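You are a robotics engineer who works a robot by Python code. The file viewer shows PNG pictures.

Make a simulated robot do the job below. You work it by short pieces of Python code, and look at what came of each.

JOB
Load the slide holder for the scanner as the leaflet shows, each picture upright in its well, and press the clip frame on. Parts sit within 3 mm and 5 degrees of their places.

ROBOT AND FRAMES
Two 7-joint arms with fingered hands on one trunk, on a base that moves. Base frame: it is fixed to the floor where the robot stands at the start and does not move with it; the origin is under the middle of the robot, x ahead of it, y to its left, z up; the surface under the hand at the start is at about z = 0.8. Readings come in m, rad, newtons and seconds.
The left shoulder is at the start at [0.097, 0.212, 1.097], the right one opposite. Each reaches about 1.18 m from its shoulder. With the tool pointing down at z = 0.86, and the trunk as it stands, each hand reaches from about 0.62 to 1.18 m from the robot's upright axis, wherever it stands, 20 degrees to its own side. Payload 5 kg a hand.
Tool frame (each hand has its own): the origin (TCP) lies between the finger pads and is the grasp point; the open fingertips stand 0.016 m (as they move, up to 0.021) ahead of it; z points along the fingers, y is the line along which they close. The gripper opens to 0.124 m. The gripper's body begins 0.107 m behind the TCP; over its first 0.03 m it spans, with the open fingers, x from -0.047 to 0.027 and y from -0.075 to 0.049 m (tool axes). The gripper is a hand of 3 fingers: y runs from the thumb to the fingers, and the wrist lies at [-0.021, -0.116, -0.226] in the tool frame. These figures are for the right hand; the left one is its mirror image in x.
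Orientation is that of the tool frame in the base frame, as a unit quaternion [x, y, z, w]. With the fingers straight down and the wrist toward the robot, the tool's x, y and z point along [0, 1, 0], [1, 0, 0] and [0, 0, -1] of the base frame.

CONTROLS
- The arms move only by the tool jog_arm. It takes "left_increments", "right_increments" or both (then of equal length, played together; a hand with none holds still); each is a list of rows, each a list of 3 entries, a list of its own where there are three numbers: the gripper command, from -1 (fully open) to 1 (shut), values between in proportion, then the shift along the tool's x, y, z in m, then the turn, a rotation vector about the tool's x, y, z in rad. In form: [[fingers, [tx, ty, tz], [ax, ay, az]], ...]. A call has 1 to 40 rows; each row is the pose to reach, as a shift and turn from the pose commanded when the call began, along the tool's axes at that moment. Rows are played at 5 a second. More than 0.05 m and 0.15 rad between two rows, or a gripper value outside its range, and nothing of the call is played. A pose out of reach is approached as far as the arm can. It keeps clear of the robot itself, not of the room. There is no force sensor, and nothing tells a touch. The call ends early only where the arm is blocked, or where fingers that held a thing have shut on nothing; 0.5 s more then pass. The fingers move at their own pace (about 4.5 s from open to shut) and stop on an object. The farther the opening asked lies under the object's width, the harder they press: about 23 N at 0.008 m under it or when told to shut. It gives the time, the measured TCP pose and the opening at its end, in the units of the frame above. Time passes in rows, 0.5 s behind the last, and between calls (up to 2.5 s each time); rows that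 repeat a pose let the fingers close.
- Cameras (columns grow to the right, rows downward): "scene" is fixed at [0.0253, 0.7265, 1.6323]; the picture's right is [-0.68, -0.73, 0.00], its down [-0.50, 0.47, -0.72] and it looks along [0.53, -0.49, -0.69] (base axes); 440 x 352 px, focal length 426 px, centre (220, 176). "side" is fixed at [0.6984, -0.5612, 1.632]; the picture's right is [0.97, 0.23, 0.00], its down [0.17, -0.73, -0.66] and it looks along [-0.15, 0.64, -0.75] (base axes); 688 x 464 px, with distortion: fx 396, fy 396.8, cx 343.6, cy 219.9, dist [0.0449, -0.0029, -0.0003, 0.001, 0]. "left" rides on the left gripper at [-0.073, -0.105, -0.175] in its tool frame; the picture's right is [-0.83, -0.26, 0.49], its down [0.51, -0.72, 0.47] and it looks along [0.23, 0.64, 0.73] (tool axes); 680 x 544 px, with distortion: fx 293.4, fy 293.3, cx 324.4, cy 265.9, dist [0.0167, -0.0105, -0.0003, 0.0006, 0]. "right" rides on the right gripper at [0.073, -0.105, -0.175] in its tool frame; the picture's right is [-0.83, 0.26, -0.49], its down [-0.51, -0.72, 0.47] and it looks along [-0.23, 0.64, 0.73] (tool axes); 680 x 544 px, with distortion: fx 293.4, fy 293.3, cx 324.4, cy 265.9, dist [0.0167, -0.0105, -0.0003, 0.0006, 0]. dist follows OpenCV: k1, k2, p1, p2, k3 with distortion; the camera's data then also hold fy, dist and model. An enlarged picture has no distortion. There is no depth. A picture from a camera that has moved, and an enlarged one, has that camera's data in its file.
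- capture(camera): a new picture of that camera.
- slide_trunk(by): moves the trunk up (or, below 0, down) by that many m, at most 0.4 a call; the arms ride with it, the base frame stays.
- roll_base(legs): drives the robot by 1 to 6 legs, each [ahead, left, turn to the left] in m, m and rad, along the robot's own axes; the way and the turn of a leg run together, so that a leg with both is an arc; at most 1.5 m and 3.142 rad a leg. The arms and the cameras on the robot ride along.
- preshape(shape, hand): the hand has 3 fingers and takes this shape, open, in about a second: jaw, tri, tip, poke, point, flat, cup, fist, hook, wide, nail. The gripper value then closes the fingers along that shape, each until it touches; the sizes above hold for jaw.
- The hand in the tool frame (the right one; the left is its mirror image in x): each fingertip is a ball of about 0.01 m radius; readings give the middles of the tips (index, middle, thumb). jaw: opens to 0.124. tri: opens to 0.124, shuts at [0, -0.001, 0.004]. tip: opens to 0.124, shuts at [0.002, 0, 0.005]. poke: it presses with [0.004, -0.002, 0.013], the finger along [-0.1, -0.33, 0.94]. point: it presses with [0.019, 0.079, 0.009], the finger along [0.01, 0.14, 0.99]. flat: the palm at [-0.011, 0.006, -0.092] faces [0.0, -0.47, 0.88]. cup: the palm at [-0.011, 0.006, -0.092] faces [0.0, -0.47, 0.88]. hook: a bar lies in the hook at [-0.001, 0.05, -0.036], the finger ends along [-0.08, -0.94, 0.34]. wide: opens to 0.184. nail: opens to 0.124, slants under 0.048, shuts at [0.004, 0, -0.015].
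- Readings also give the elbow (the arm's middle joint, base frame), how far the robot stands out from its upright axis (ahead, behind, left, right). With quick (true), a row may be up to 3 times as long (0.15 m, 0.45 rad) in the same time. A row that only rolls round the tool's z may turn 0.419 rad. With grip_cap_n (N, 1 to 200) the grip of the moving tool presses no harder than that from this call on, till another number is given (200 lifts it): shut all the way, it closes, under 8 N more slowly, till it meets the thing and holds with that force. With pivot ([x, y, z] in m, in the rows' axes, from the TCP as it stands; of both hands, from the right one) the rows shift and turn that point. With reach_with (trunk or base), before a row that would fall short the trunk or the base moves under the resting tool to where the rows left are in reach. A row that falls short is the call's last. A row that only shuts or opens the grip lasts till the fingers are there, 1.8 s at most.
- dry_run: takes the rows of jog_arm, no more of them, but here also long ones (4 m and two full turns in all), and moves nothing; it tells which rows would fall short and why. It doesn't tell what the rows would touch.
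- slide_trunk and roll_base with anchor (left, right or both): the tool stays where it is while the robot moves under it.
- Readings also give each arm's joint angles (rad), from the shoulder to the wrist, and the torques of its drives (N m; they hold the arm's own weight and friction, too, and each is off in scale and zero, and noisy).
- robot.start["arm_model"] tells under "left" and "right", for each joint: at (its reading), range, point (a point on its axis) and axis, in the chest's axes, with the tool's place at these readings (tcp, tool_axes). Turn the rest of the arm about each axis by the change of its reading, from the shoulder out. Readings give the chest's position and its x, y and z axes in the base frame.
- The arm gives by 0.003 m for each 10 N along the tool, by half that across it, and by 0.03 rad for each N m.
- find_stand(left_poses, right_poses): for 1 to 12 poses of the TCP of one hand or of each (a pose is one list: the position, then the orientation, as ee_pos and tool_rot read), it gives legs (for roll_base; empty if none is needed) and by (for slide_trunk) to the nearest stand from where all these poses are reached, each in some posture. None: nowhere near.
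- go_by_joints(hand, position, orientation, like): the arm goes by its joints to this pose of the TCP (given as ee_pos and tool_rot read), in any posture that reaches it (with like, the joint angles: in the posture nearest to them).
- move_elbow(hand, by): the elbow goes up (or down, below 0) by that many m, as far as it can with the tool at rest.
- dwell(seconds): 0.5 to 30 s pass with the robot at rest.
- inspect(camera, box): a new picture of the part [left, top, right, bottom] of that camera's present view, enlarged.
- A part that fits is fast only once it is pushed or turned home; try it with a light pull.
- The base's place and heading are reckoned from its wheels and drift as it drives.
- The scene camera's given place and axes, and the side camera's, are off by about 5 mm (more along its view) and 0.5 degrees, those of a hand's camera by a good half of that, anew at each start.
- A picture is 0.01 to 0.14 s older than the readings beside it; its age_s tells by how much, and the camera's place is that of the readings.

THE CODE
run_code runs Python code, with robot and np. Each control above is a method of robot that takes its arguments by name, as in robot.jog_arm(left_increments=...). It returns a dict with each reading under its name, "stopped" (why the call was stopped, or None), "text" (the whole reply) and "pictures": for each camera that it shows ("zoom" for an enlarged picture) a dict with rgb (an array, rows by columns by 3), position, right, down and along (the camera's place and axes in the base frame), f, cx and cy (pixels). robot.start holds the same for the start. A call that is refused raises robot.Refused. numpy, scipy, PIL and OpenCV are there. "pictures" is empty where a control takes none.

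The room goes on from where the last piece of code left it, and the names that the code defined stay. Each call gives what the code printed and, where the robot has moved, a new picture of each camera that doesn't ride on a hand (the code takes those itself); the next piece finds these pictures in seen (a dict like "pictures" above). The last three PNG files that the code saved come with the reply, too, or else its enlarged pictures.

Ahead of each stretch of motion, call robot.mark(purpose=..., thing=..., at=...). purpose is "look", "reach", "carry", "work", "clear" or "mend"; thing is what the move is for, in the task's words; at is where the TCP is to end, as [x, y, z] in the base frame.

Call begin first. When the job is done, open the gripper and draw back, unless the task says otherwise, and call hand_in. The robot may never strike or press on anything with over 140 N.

Request:
begin()

```text
The code runs in /workdir/runs/start0.
time_s: 0.0
left_ee_pos: [0.7124, 0.3004, 1.107]
left_tool_rot: [0.707, 0.707, 0.0, 0.0]
left_width: 0.1235
left_shape: jaw
left_fingertips: [[-0.0094, 0.071, 0.0041], [0.0156, 0.0707, 0.0054], [-0.0002, -0.0719, 0.0018]]
left_joint angles: [1.777, 0.798, -0.414, 1.986, 1.014, -2.011, 0.649]
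left_joint torques: [24.38, 11.53, 13.31, 0.78, 0.1, 1.91, 0.26]
left_elbow: [0.4225, 0.5423, 0.9873]
right_ee_pos: [0.5577, -0.2229, 0.9932]
right_tool_rot: [0.707, 0.707, 0.0, 0.0]
right_width: 0.1236
right_shape: jaw
right_fingertips: [[0.0083, 0.0709, 0.0035], [-0.0161, 0.0724, 0.0044], [0.0002, -0.0718, 0.0024]]
right_joint angles: [1.548, 0.909, -0.435, 2.482, 1.096, -2.011, 1.044]
right_joint torques: [22.84, 12.29, 7.73, -1.49, -0.78, 0.42, 0.32]
right_elbow: [0.3613, -0.5784, 0.9386]
trunk travel left (down, up): [-0.286, 0.277]
robot x, y, heading: [-0.0036, 0.0038, -0.001]
stands out: [0.808, 0.296, 0.641, 0.671]
chest position: [0.0808, 0.001, 1.1093]
chest axes: [[0.813, 0.0, -0.5823], [0.0, 1.0, 0.0], [0.5823, 0.0, 0.813]]
at 0 s; pictures: scene, side
```

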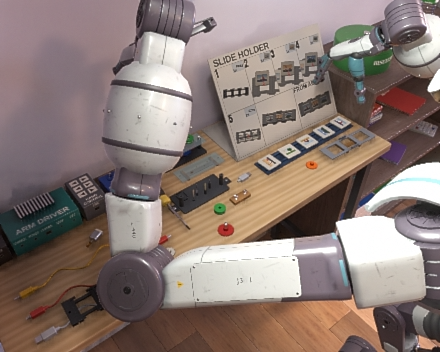

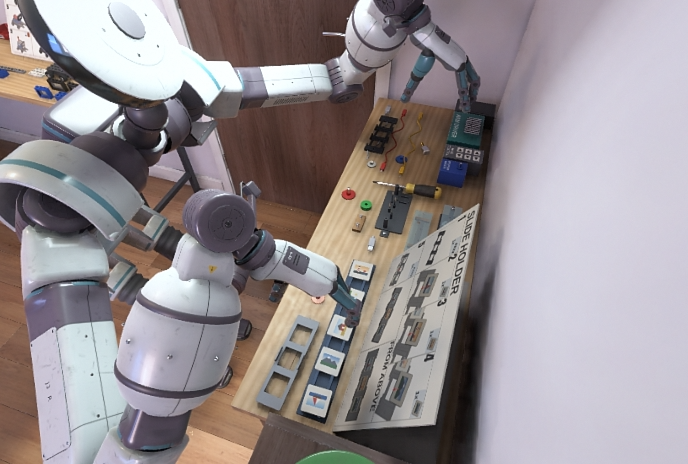

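```python
from PIL import Image
import cv2
def save(p,name,scale=1):
    im=Image.fromarray(p['rgb'])
    if scale!=1: im=im.resize((int(im.width*scale),int(im.height*scale)),Image.LANCZOS)
    im.save(name)
print(robot.start.keys())
r=robot.inspect(camera='scene',box=[200,20,345,165]); z=r['pictures']['zoom']; print({k:v for k,v in z.items() if k!='rgb'}, z['rgb'].shape); save(z,'a.png')
r=robot.inspect(camera='side',box=[330,195,490,435]); z=r['pictures']['zoom']; save(z,'b.png');print(z['rgb'].shape)
r=robot.capture(camera='right'); save(r['pictures']['right'],'c.png')
```

```text
dict_keys(['stopped', 'text', 'time_s', 'left_ee_pos', 'left_tool_rot', 'left_width', 'left_shape', 'left_fingertips', 'left_joint angles', 'left_joint torques', 'left_elbow', 'right_ee_pos', 'right_tool_rot', 'right_width', 'right_shape', 'right_fingertips', 'right_joint angles', 'right_joint torques', 'right_elbow', 'trunk travel left (down, up)', 'robot x, y, heading', 'stands out', 'chest position', 'chest axes', 'pictures', 'arm_model'])
{'position': array([0.0253, 0.7265, 1.6323]), 'right': array([-0.6815, -0.7318,  0.    ]), 'down': array([-0.5045,  0.4698, -0.7244]), 'along': array([ 0.5301, -0.4937, -0.6894]), 'f': 1034.9, 'cx': 92.6, 'cy': 378.7, 'age_s': 0.07} (352, 440, 3)
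(459, 688, 3)
at 0 s; pictures: a.png, b.png, c.png
```

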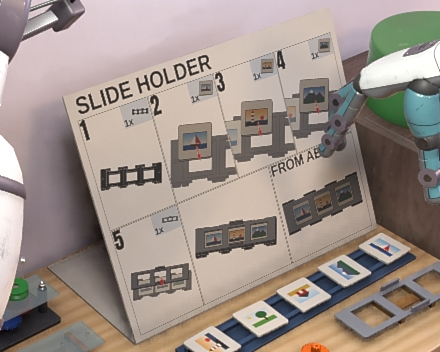

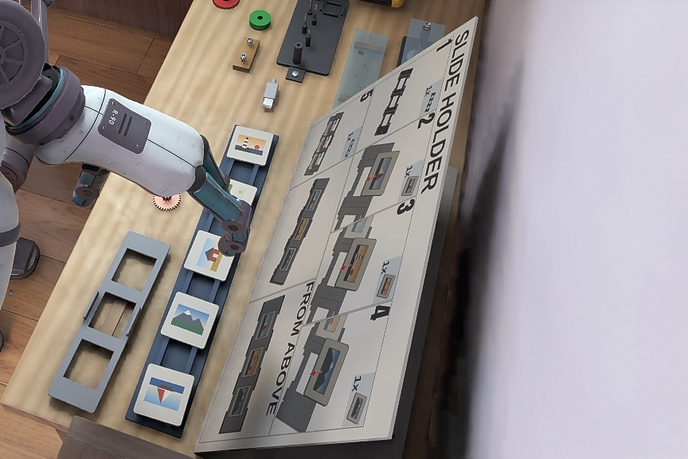

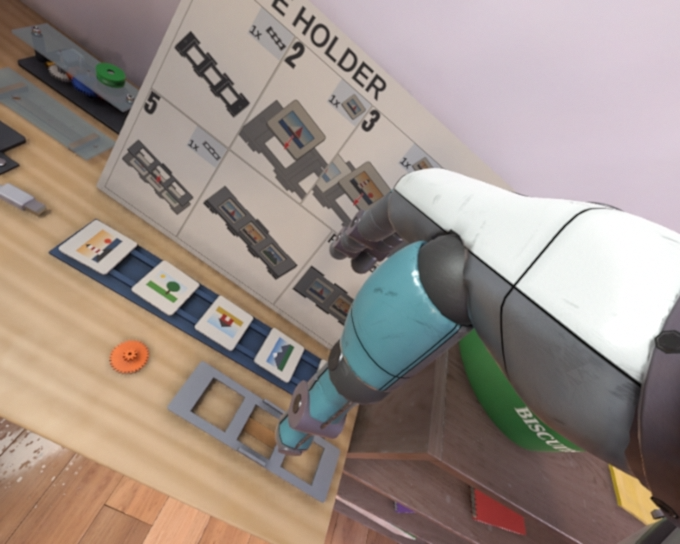

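```python
def zoom(cam,box,name=None,scale=1):
    r=robot.inspect(camera=cam,box=[int(b) for b in box]); z=r['pictures']['zoom']
    if name: save(z,name,scale)
    return z
zoom('scene',[236,35,328,108],'a.png',2)
zoom('scene',[250,80,342,153],'b.png',2)
zoom('right',[220,60,440,236],'c.png',1.5)
```

```text
at 0 s; pictures: a.png, b.png, c.png
```

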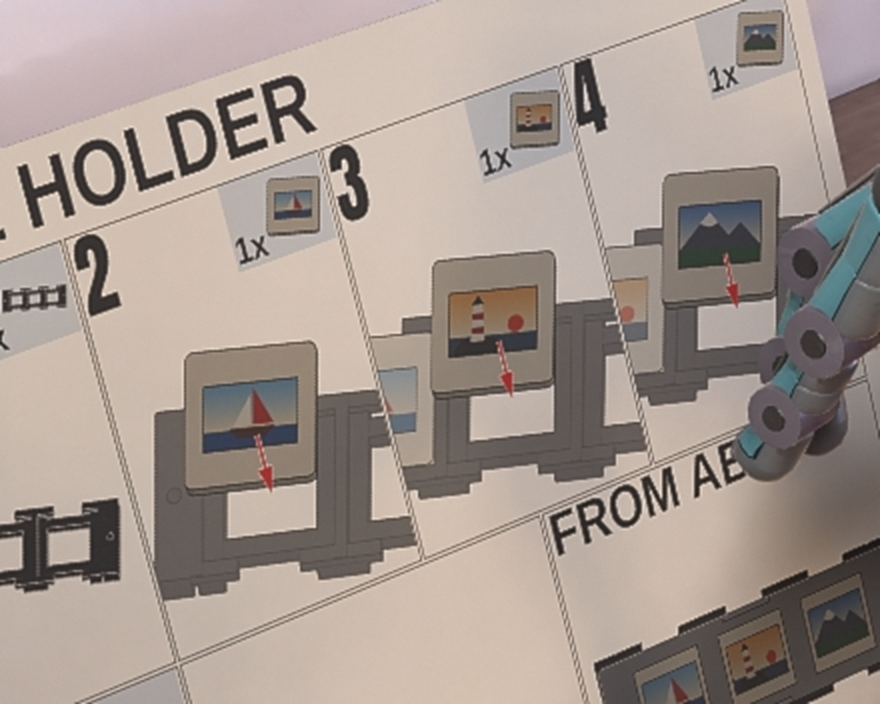

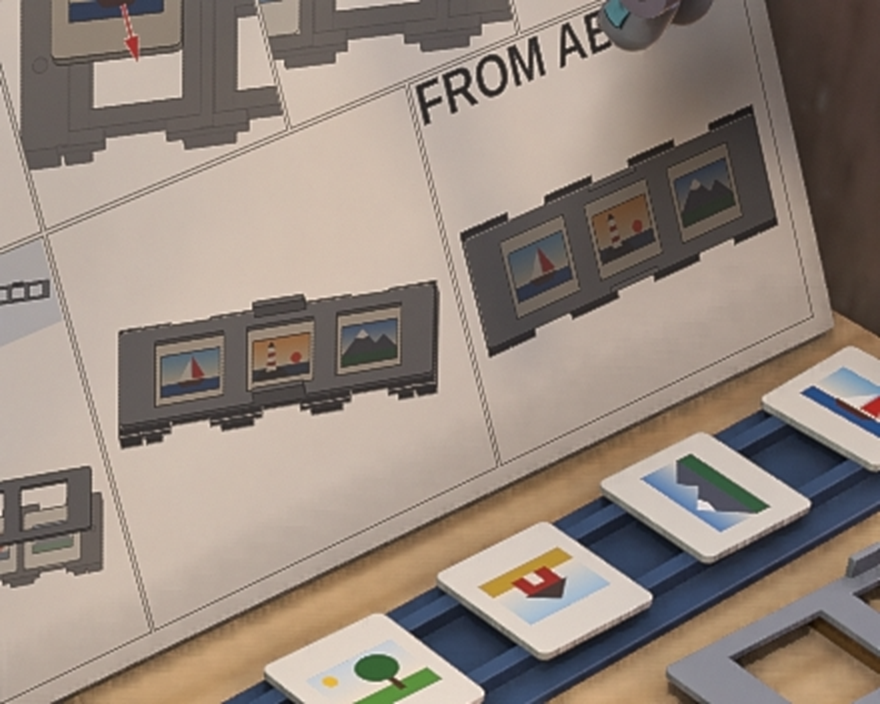

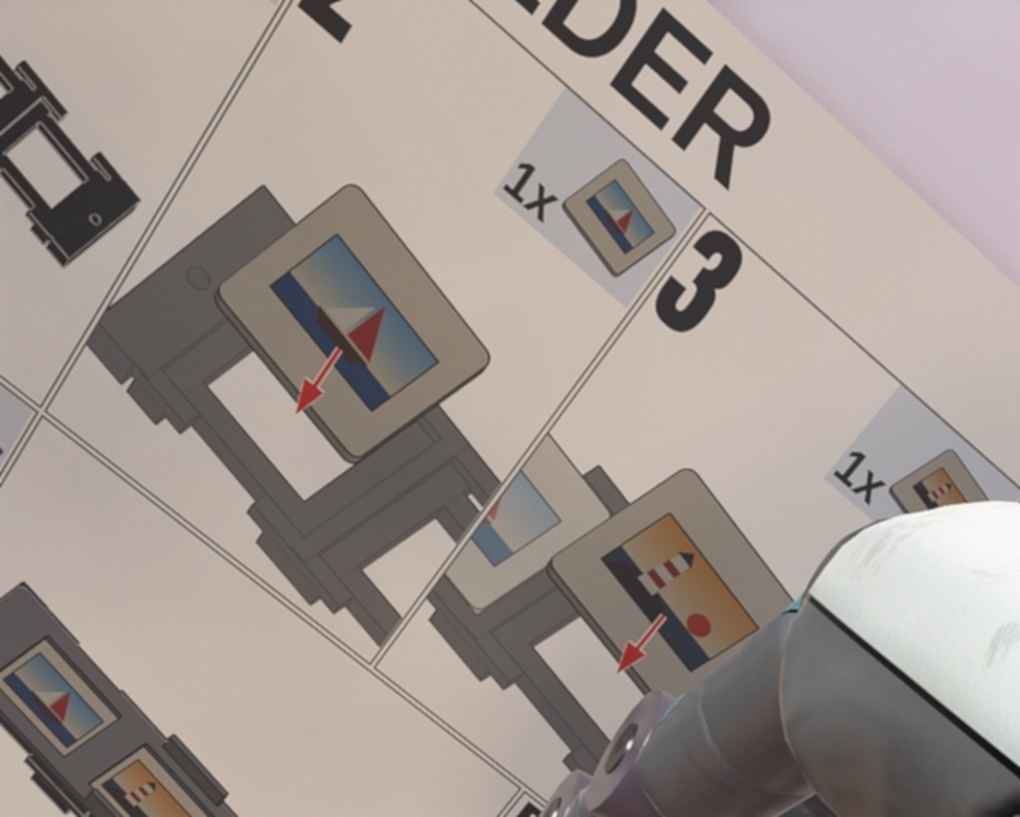

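```python
zoom('right',[150,15,280,119],'a.png',1.5)
zoom('side',[345,105,430,162],'b.png',1.5)
r=robot.capture(camera='left'); save(r['pictures']['left'],'c.png',1.5)
```

```text
at 0 s; pictures: a.png, b.png, c.png
```

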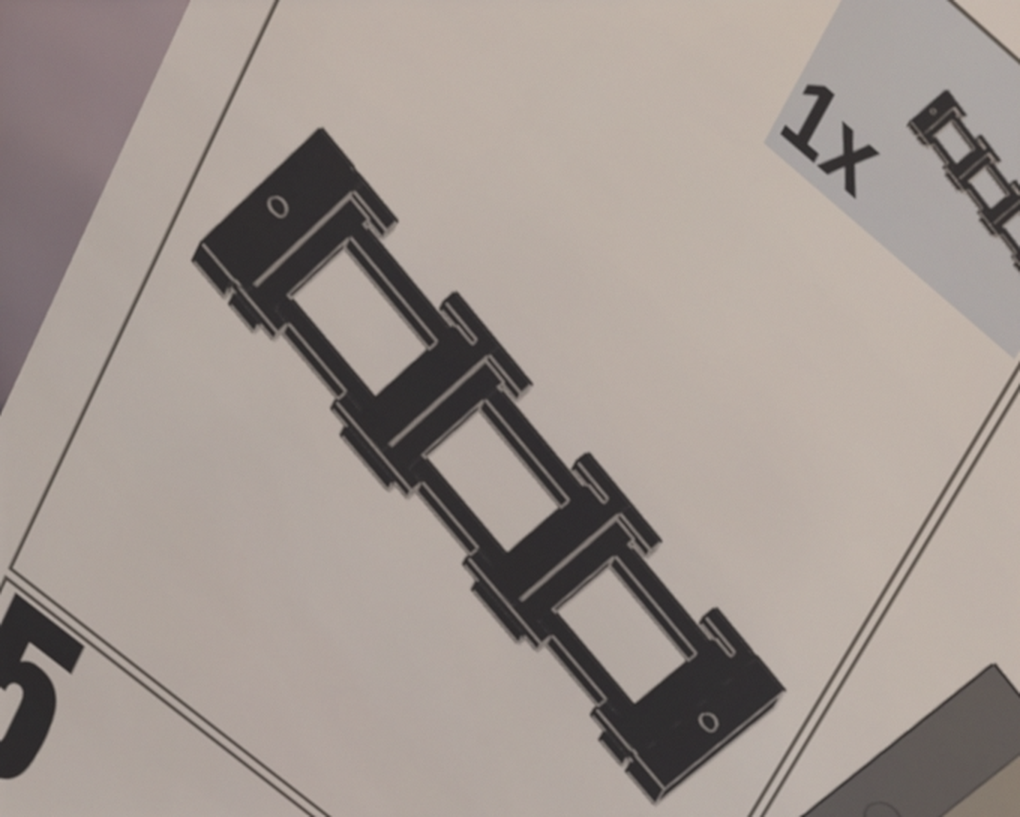

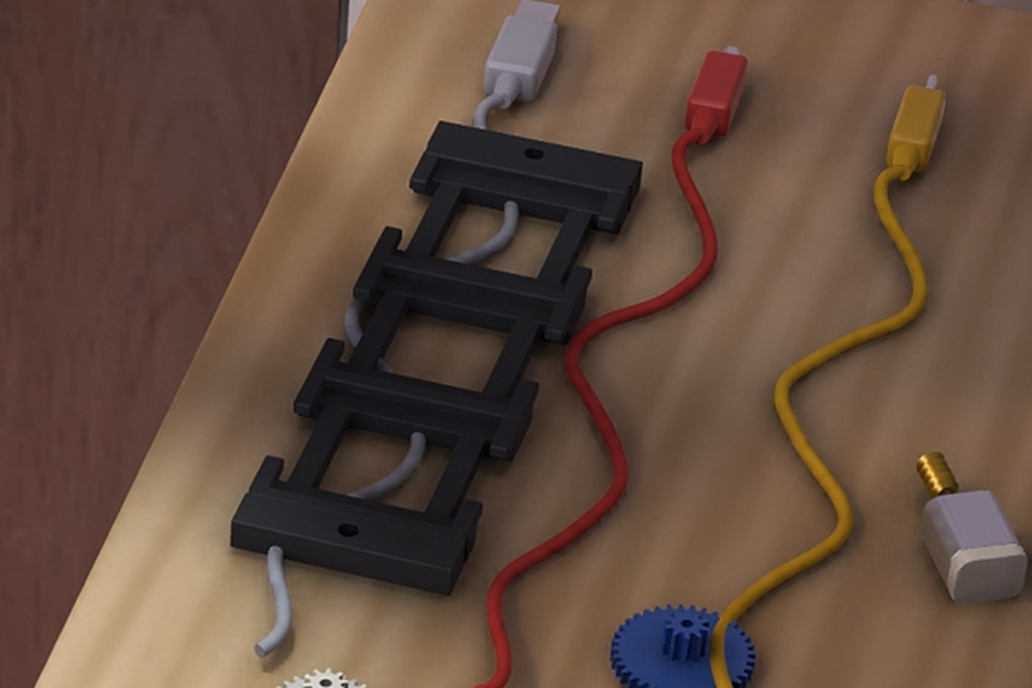

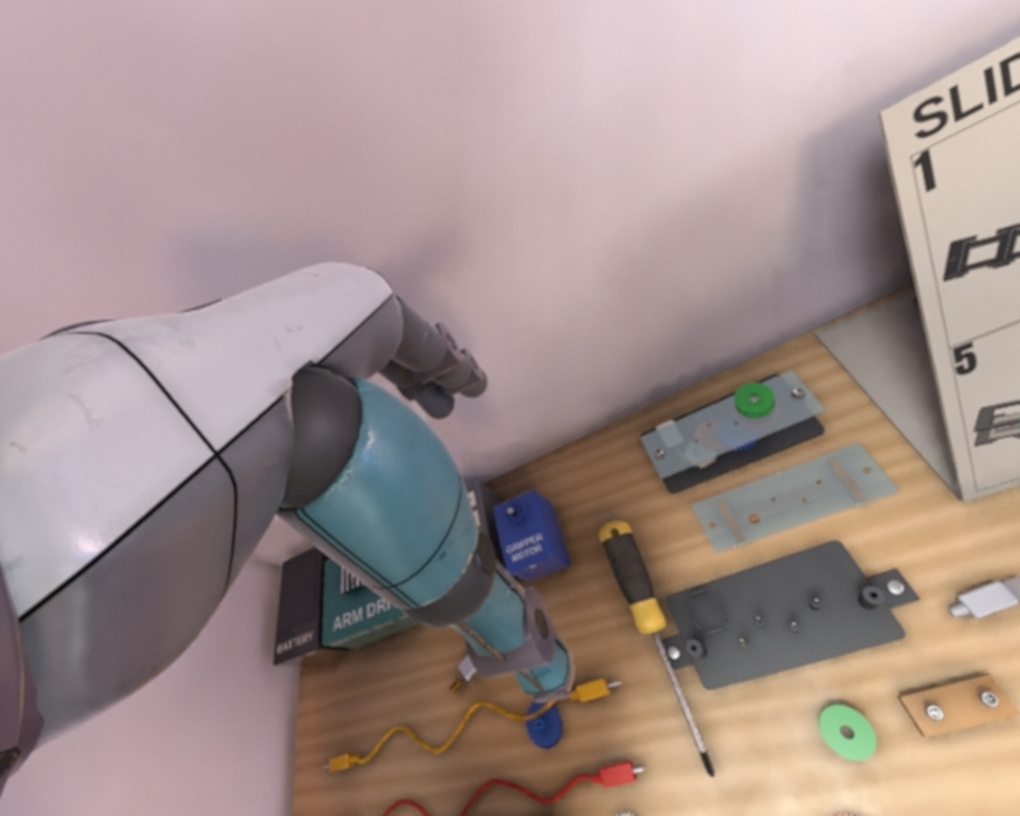

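```python
from scipy.spatial.transform import Rotation as Rot
def proj(p,P):
    P=np.asarray(P,float); d=P-p['position']
    x=d@p['right']/(d@p['along']); y=d@p['down']/(d@p['along'])
    fy=p.get('fy',p['f'])
    if p.get('dist') is not None:
        k1,k2,p1,p2,k3=p['dist']; r2=x*x+y*y; s=1+k1*r2+k2*r2*r2+k3*r2**3
        x,y=x*s+2*p1*x*y+p2*(r2+2*x*x), y*s+p1*(r2+2*y*y)+2*p2*x*y
    return np.stack([p['f']*x+p['cx'],fy*y+p['cy']],-1)
def ray(p,uv):
    fy=p.get('fy',p['f'])
    if p.get('dist') is not None:
        K=np.array([[p['f'],0,p['cx']],[0,fy,p['cy']],[0,0,1]])
        x,y=cv2.undistortPoints(np.array([[uv]],float),K,np.array(p['dist'],float))[0,0]
    else: x,y=(uv[0]-p['cx'])/p['f'],(uv[1]-p['cy'])/fy
    d=np.array(p['along'])+x*np.array(p['right'])+y*np.array(p['down']); return d/np.linalg.norm(d)
def onz(p,uv,z):
    d=ray(p,uv); return p['position']+d*(z-p['position'][2])/d[2]
def tri(obs):
    A=np.zeros((3,3));b=np.zeros(3)
    for p,uv in obs:
        d=ray(p,uv);M=np.eye(3)-np.outer(d,d);A+=M;b+=M@p['position']
    X=np.linalg.solve(A,b)
    return X,[float(np.linalg.norm(np.cross(X-p['position'],ray(p,uv)))) for p,uv in obs]
def ortho(p,xr,yr,z,res=0.0005,grid=0.05,name=None,gain=1):
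    # up = +x, left = +y
    xs=np.arange(xr[1],xr[0],-res); ys=np.arange(yr[1],yr[0],-res)
    X,Y=np.meshgrid(xs,ys,indexing='ij'); P=np.stack([X,Y,np.full_like(X,z)],-1)
    uv=proj(p,P).astype(np.float32)
    im=cv2.remap(p['rgb'],uv[...,0],uv[...,1],cv2.INTER_CUBIC)
    if gain!=1: im=(255*(im/255.)**(1/gain)).astype(np.uint8)
    im=np.ascontiguousarray(im)
    if grid:
        for gx in np.arange(np.ceil(xr[0]/grid)*grid,xr[1],grid):
            v=int(round((xr[1]-gx)/res)); cv2.line(im,(0,v),(14,v),(0,255,0),1); cv2.putText(im,'%.3f'%gx,(16,v+4),0,0.4,(0,255,0),1)
            for gy in np.arange(np.ceil(yr[0]/grid)*grid,yr[1],grid):
                u=int(round((yr[1]-gy)/res)); cv2.drawMarker(im,(u,v),(0,255,0),cv2.MARKER_CROSS,6,1)
        for gy in np.arange(np.ceil(yr[0]/grid)*grid,yr[1],grid):
            u=int(round((yr[1]-gy)/res)); cv2.putText(im,'%.3f'%gy,(u-20,12),0,0.4,(0,255,0),1)
    if name: Image.fromarray(im).save(name)
    return im
S0=robot.start['pictures']
print({k:v for k,v in S0['side'].items() if k!='rgb'})
ortho(S0['side'],[0.3,1.0],[-0.5,0.8],0.8,res=0.001,grid=0.1,name='a.png')
ortho(S0['scene'],[0.3,1.0],[-0.5,0.8],0.8,res=0.001,grid=0.1,name='b.png')
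R0=robot.capture(camera='right')['pictures']['right']; L0=robot.capture(camera='left')['pictures']['left']
ortho(R0,[0.4,0.8],[-0.45,0.15],0.8,res=0.0005,grid=0.05,name='c.png')
print(robot.start['arm_model'])
```

```text
{'position': array([ 0.6984, -0.5612,  1.632 ]), 'right': array([0.9728, 0.2316, 0.    ]), 'down': array([ 0.1744, -0.7325, -0.6581]), 'along': array([-0.1524,  0.6402, -0.753 ]), 'f': 396.0, 'cx': 343.6, 'cy': 219.9, 'fy': 396.8, 'dist': array([ 0.0449, -0.0029, -0.0003,  0.001 ,  0.    ]), 'model': 'radial', 'age_s': 0.095}
{'left': {'at': [1.7764, 0.79727, -0.41399, 1.98706, 1.01316, -2.0101, 0.64856], 'range': [[-1.15192, 2.96706], [-0.40143, 2.56563], [-2.56563, 2.56563], [0.03491, 2.51327], [-2.86234, 2.86234], [-2.00713, 2.00713], [-3.00197, 3.00197]], 'point': [[0.02, 0.1279, 0.0], [0.02, 0.2117, 0.0], [0.1182, 0.3144, 0.0205], [0.3506, 0.5439, 0.1025], [0.3476, 0.4861, 0.2363], [0.2907, 0.3221, 0.4813], [0.3431, 0.3221, 0.4648]], 'axis': [[0.0, -1.0, 0.0], [-0.2041, 0.0, 0.9789], [-0.6839, -0.7155, -0.1426], [0.7233, -0.6396, -0.2602], [0.1897, 0.5464, -0.8158], [-0.1806, -0.7973, -0.576], [-0.9542, -0.0001, 0.2993]], 'slides': [False, False, False, False, False, False, False], 'tcp': [0.516, 0.3007, 0.3653], 'tool_axes': [[-0.0003, 1.0, -0.0005], [0.8133, 0.0005, 0.5819], [0.5819, -0.0003, -0.8133]]}, 'right': {'at': [1.54898, 0.90967, -0.43529, 2.48221, 1.09519, -2.0101, 1.04441], 'range': [[-1.15192, 2.96706], [-0.40143, 2.56563], [-2.56563, 2.56563], [0.03491, 2.51327], [-2.86234, 2.86234], [-2.00713, 2.00713], [-3.00197, 3.00197]], 'point': [[0.02, -0.128, 0.0], [0.02, -0.2117, 0.0], [0.1081, -0.325, -0.0019], [0.3263, -0.58, 0.0259], [0.3118, -0.4795, 0.1305], [0.231, -0.2445, 0.2991], [0.2834, -0.2445, 0.2826]], 'axis': [[0.0, -1.0, 0.0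], [-0.0218, 0.0, -0.9998], [0.6139, -0.7893, -0.0134], [-0.7063, -0.5568, 0.4372], [-0.2692, 0.7824, 0.5616], [0.2587, -0.5029, 0.8247], [0.9541, -0.0003, -0.2994]], 'slides': [False, False, False, False, False, False, False], 'tcp': [0.4564, -0.2232, 0.183], 'tool_axes': [[0.0005, 1.0, 0.0005], [0.8133, -0.0006, 0.5818], [0.5818, 0.0001, -0.8133]]}}
at 0 s; pictures: a.png, b.png, c.png
```

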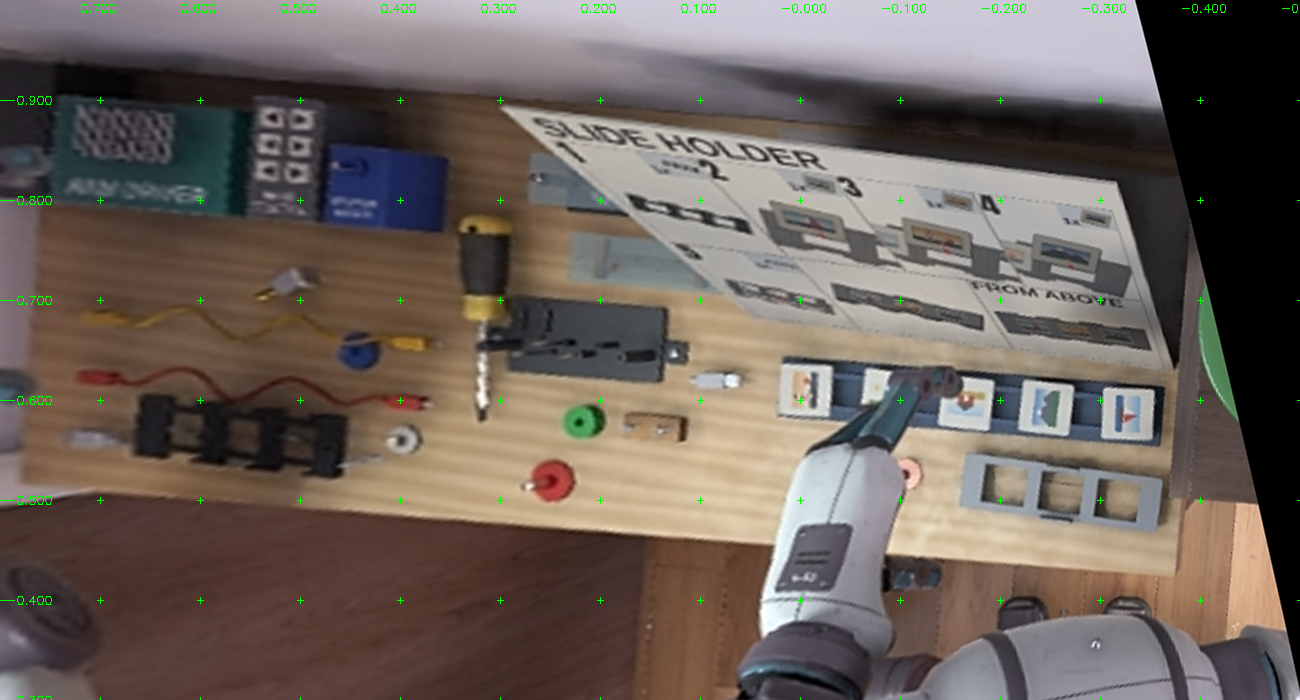

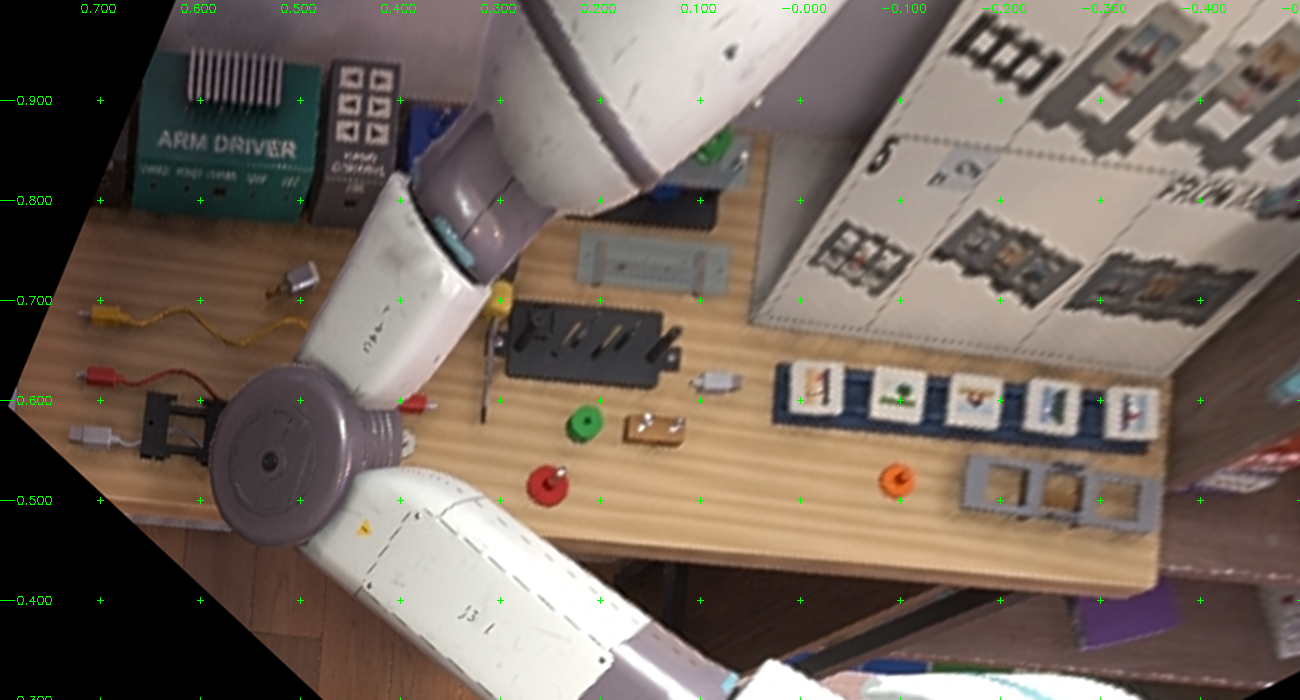

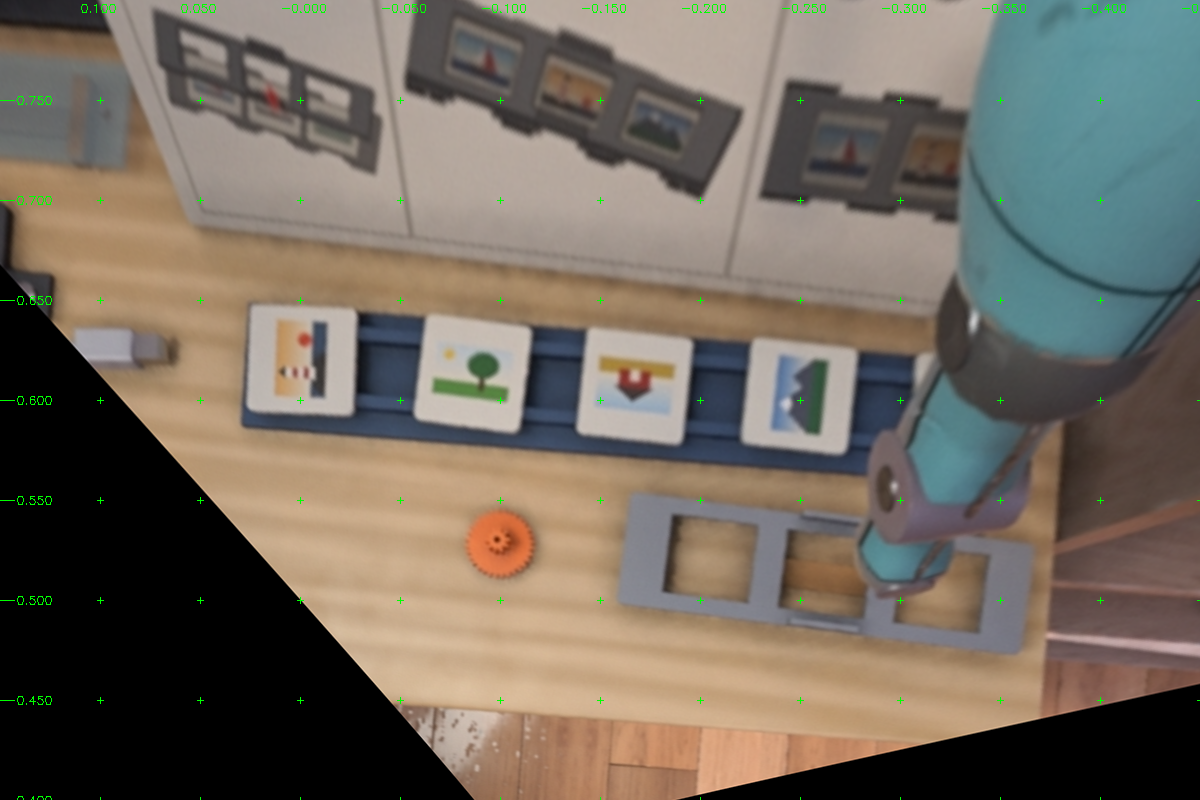

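```python
Za=zoom('scene',[300,0,440,112],'a.png',2)
Zb=zoom('side',[220,350,400,464],'b.png',1.5)
Zc=zoom('scene',[310,105,390,169],'c.png',2)
```

```text
at 0 s; pictures: a.png, b.png, c.png
```

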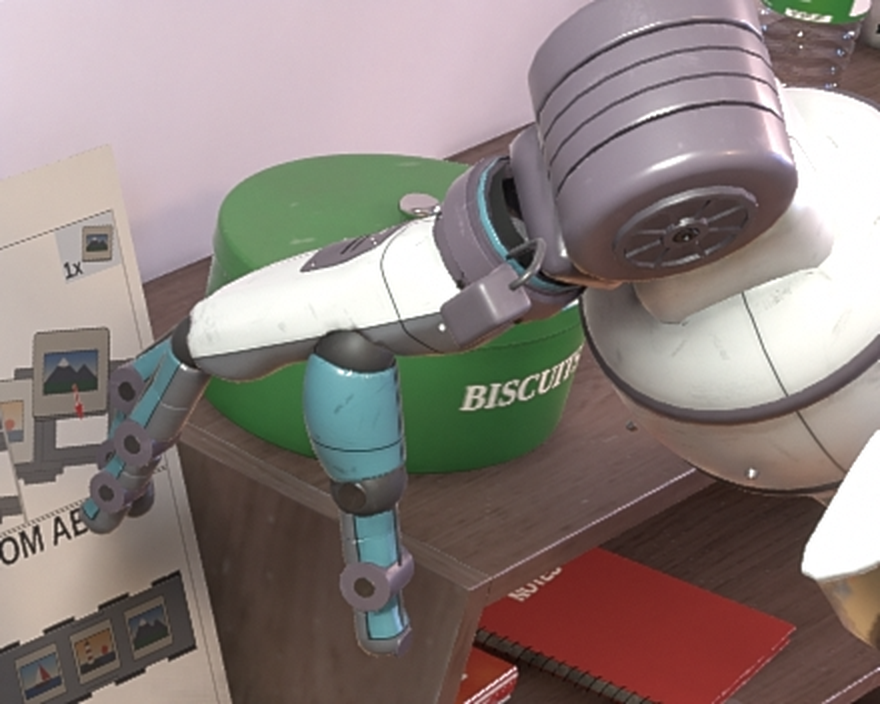

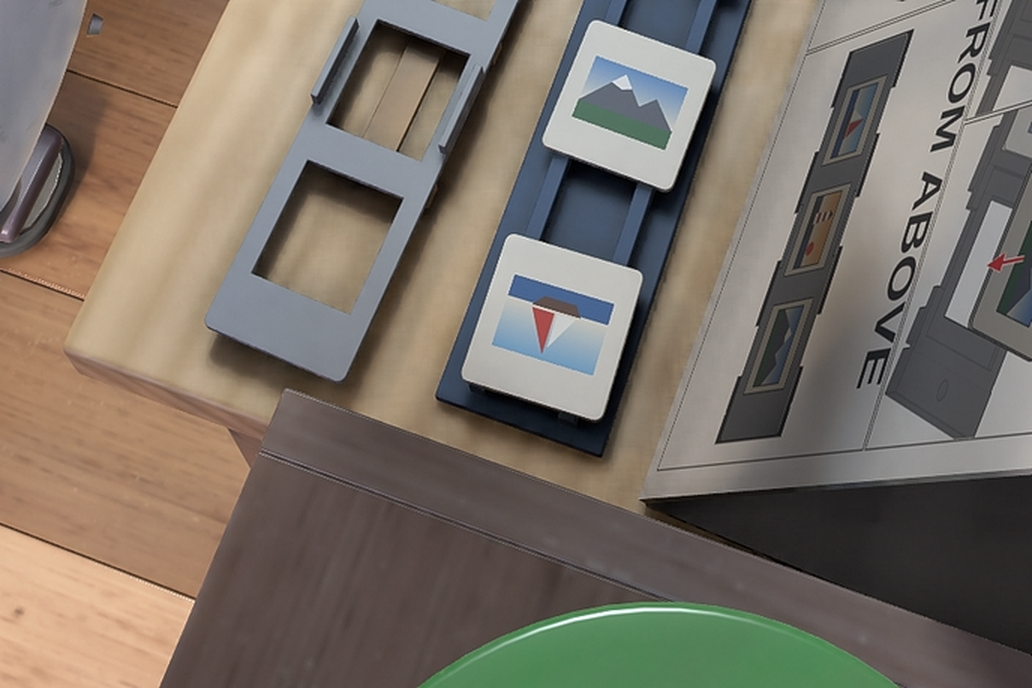

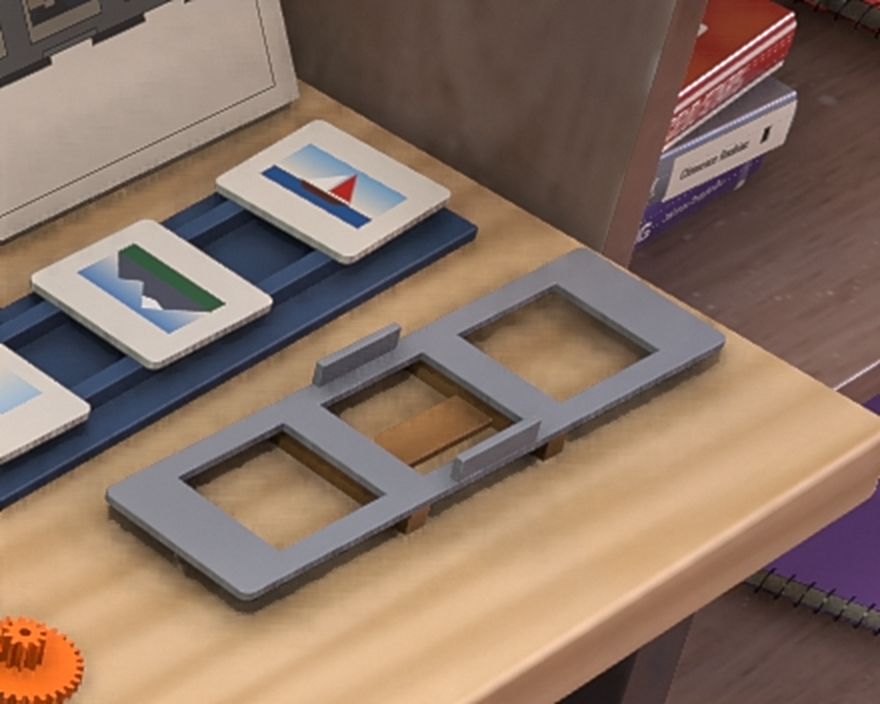

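```python
def T(*a): 
    X,e=tri([(p,(u/s,v/s)) for p,u,v,s in a]); print(np.round(X,4),np.round(e,4)); return X
print('shelf corner'); T((Za,472,587,2),(Zb,286,390,1.5),(R0,438,457,1))
print('table corner'); T((Zc,899,415,2),(Zb,65,348,1.5))
print('leaflet low right'); T((Zc,299,98,2),(Zb,641,498,1.5))
print('tray corner'); T((Zc,477,228,2),(Zb,436,398,1.5))
print('boat pic corners'); T((Zc,310,143,2),(Zb,594,376,1.5)); T((Zc,408,195,2),(Zb,491,346,1.5));T((Zc,360,227,2),(Zb,514,275,1.5));T((Zc,261,173,2),(Zb,615,304,1.5))
print('mount pic corners'); T((Zc,133,243,2),(Zb,666,150,1.5)); T((Zc,226,301,2),(Zb,572,118,1.5));T((Zc,172,334,2),(Zb,597,55,1.5));T((Zc,77,274,2),(Zb,687,88,1.5))
print('frame window'); T((Zc,556,285,2),(Zb,351,315,1.5)); T((Zc,661,350,2),(Zb,252,274,1.5));T((Zc,561,402,2),(Zb,307,159,1.5));T((Zc,458,335,2),(Zb,403,199,1.5))
print('leaflet top right'); T((S0['scene'],317,26,1),(S0['side'],435,425,1))
print('leaflet top left'); T((S0['scene'],208,59,1),(S0['side'],479,203,1),(L0,881,113,1.5))
print('leaflet low left'); T((S0['scene'],238,162,1),(R0,96,189,1),(L0,963,500,1.5))
Zd=zoom('right',[40,200,170,304],'a.png',1.5)
Ze=zoom('right',[160,345,350,510],'b.png',1.5)
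Zf=zoom('side',[335,250,395,290],'c.png',1.5)
```

```text
shelf corner
[ 0.5302 -0.3988  0.9148] [0.0082 0.0032 0.0088]
table corner
[ 0.4203 -0.3725  0.7883] [0.0021 0.0021]
leaflet low right
[ 0.6278 -0.3729  0.7905] [0.0026 0.0026]
tray corner
[ 0.552  -0.3583  0.7895] [0.0017 0.0017]
boat pic corners
[ 0.6038 -0.3422  0.8012] [0.0023 0.0023]
[ 0.5674 -0.341   0.8021] [0.0017 0.0017]
[ 0.568  -0.3168  0.8024] [0.0022 0.0022]
[ 0.6046 -0.3181  0.8019] [0.0026 0.0026]
mount pic corners
[ 0.609  -0.2621  0.8024] [0.0024 0.0024]
[ 0.5731 -0.2587  0.803 ] [0.002 0.002]
[ 0.575  -0.2343  0.8033] [0.0029 0.0029]
[ 0.611  -0.2382  0.8025] [0.0024 0.0024]
frame window
[ 0.5159 -0.3414  0.7974] [0.0021 0.0021]
[ 0.4776 -0.3365  0.7981] [0.002 0.002]
[ 0.483  -0.2941  0.7993] [0.0019 0.0019]
[ 0.5211 -0.2995  0.7985] [0.0021 0.0021]
leaflet top right
[ 0.7792 -0.3913  1.0441] [0.0049 0.0049]
leaflet top left
[0.8287 0.0224 1.0637] [0.0043 0.0042 0.0042]
leaflet low left
[0.6764 0.0456 0.8046] [0.0079 0.0051 0.0072]
at 0 s; pictures: a.png, b.png, c.png
```

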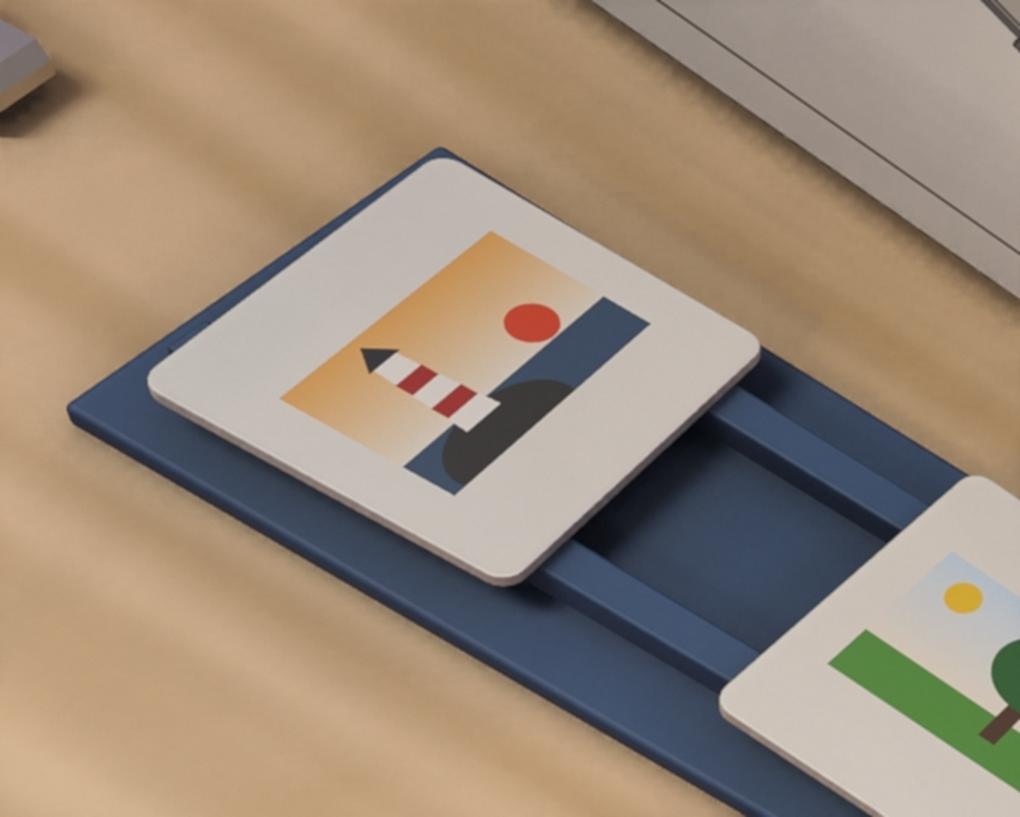

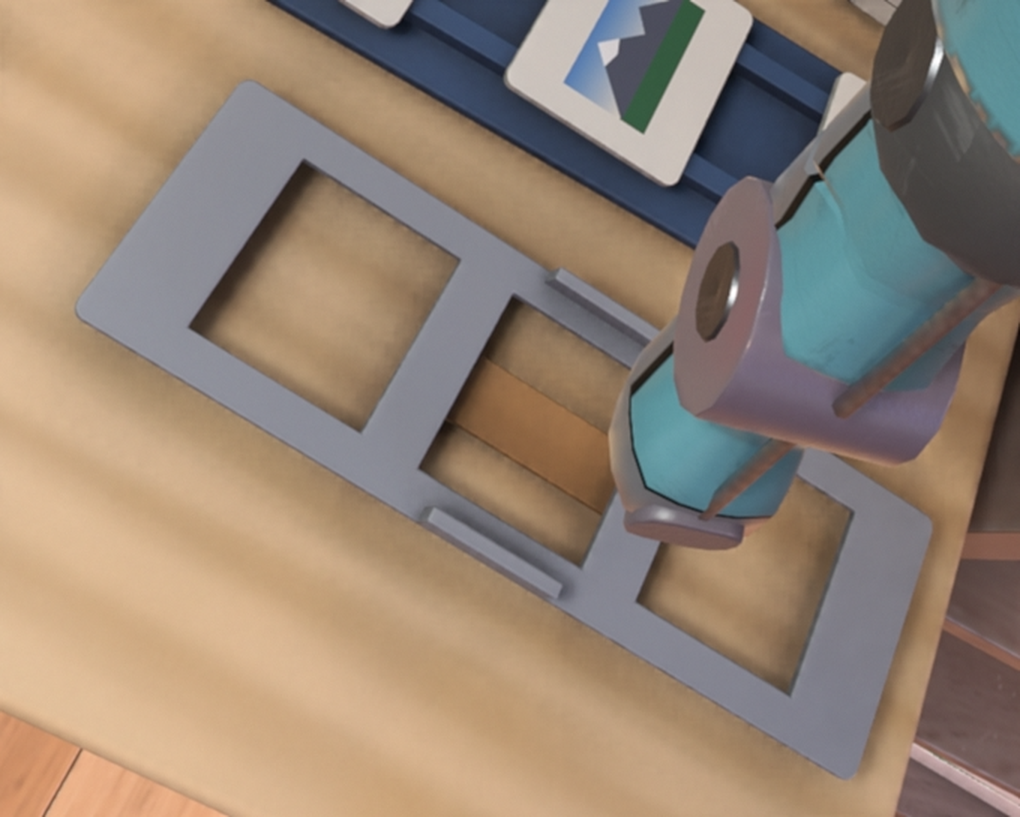

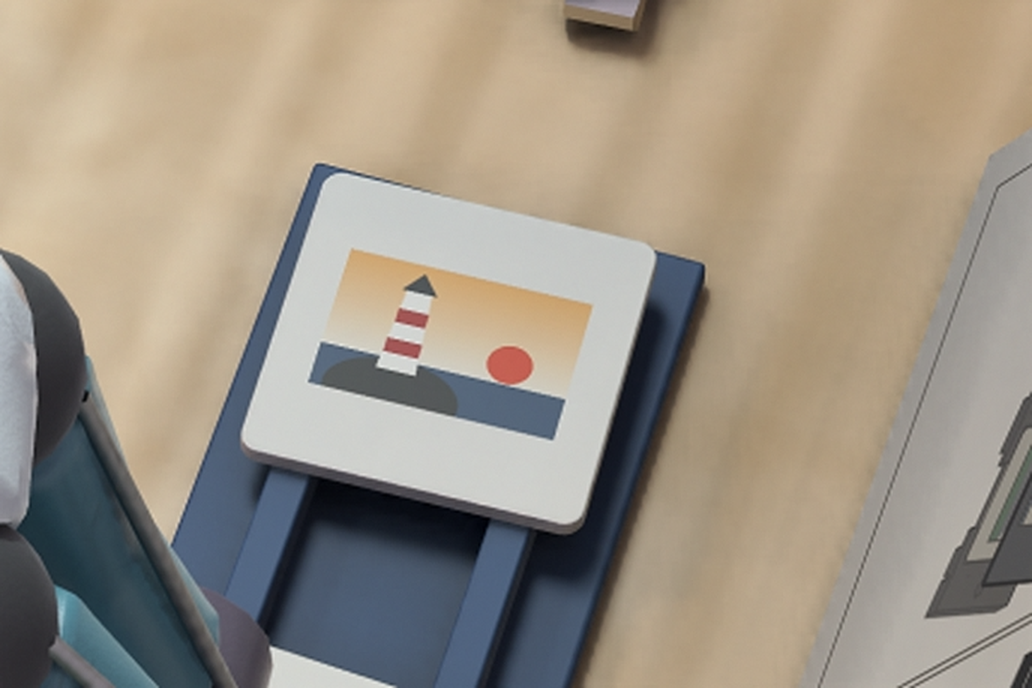

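```python
def gam(p,name,scale,g=2.0):
    im=(255*(p['rgb']/255.)**(1/g)).astype(np.uint8)
    im=Image.fromarray(im); im=im.resize((int(im.width*scale),int(im.height*scale)),Image.LANCZOS); im.save(name)
Zg=zoom('side',[362,112,402,139]); gam(Zg,'a.png',1.5)
Zh=zoom('side',[356,131,396,158]); gam(Zh,'b.png',1.5)
Zi=zoom('scene',[55,280,115,328]); gam(Zi,'c.png',2)
print(Zg['f'],Zi['f'])
```

```text
6019.3 3126.1
at 0 s; pictures: a.png, b.png, c.png
```

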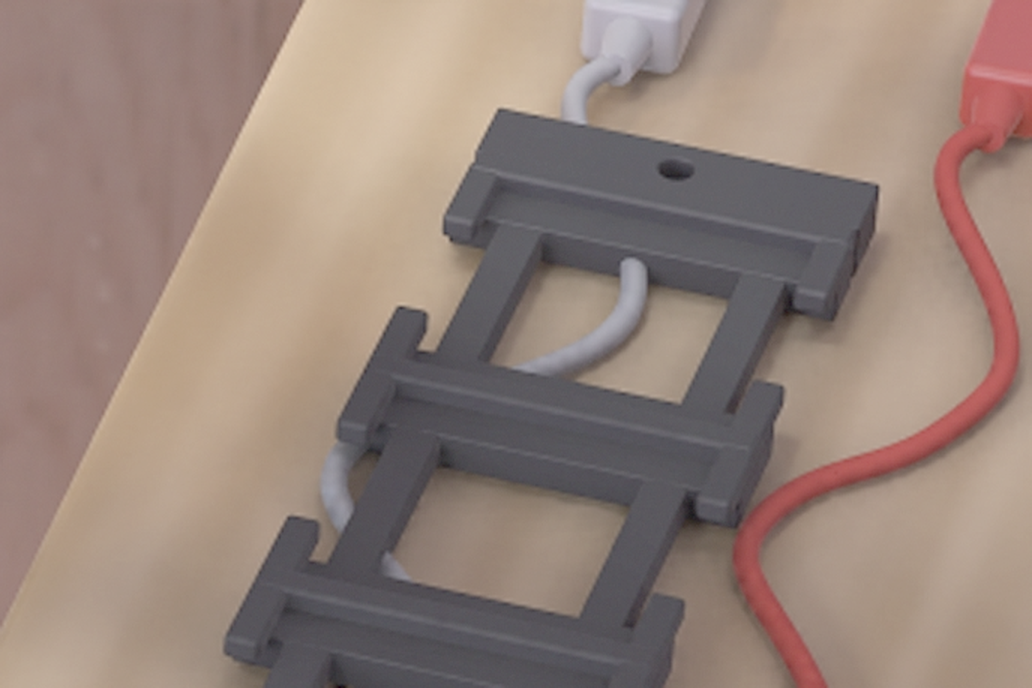

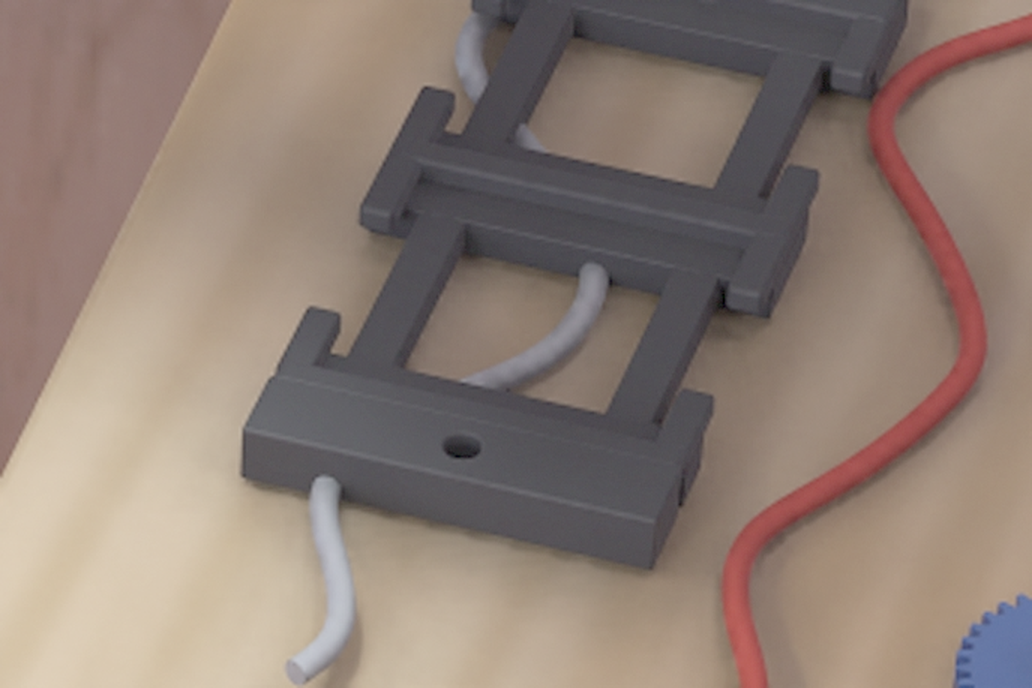

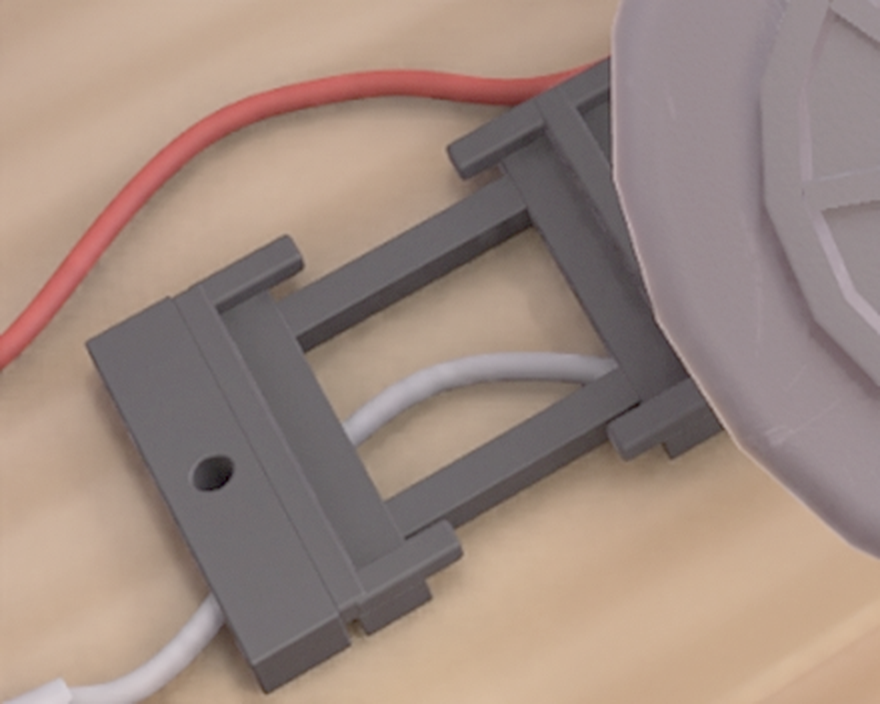

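```python
print('hole L'); T((Zg,676,169,1.5),(Zi,212,473,2))
print('corner near L top'); T((Zg,499,108,1.5),(Zi,254,664,2))
print('corner far L top'); T((Zg,880,184,1.5),(Zi,86,344,2))
print('window corner (floor)'); T((Zg,543,234,1.5),(Zi,385,502,2)); T((Zg,740,274,1.5),(Zi,296,336,2))
ortho(Zg,[0.5,0.62],[0.52,0.70],0.798,res=0.0002,grid=0.01,name='a.png',gain=2)
ortho(Zi,[0.5,0.62],[0.52,0.70],0.798,res=0.0002,grid=0.01,name='b.png',gain=2)
Zj=zoom('scene',[316,128,352,163]); gam(Zj,'c.png',2,1.6)
```

```text
hole L
[0.5756 0.6503 0.8028] [0.0012 0.0012]
corner near L top
[0.5455 0.6604 0.8025] [0.0014 0.0014]
corner far L top
[0.6071 0.6537 0.8026] [0.0014 0.0014]
window corner (floor)
[0.5573 0.6339 0.7988] [0.0014 0.0014]
[0.5892 0.63   0.7993] [0.0011 0.0011]
at 0 s; pictures: a.png, b.png, c.png
```

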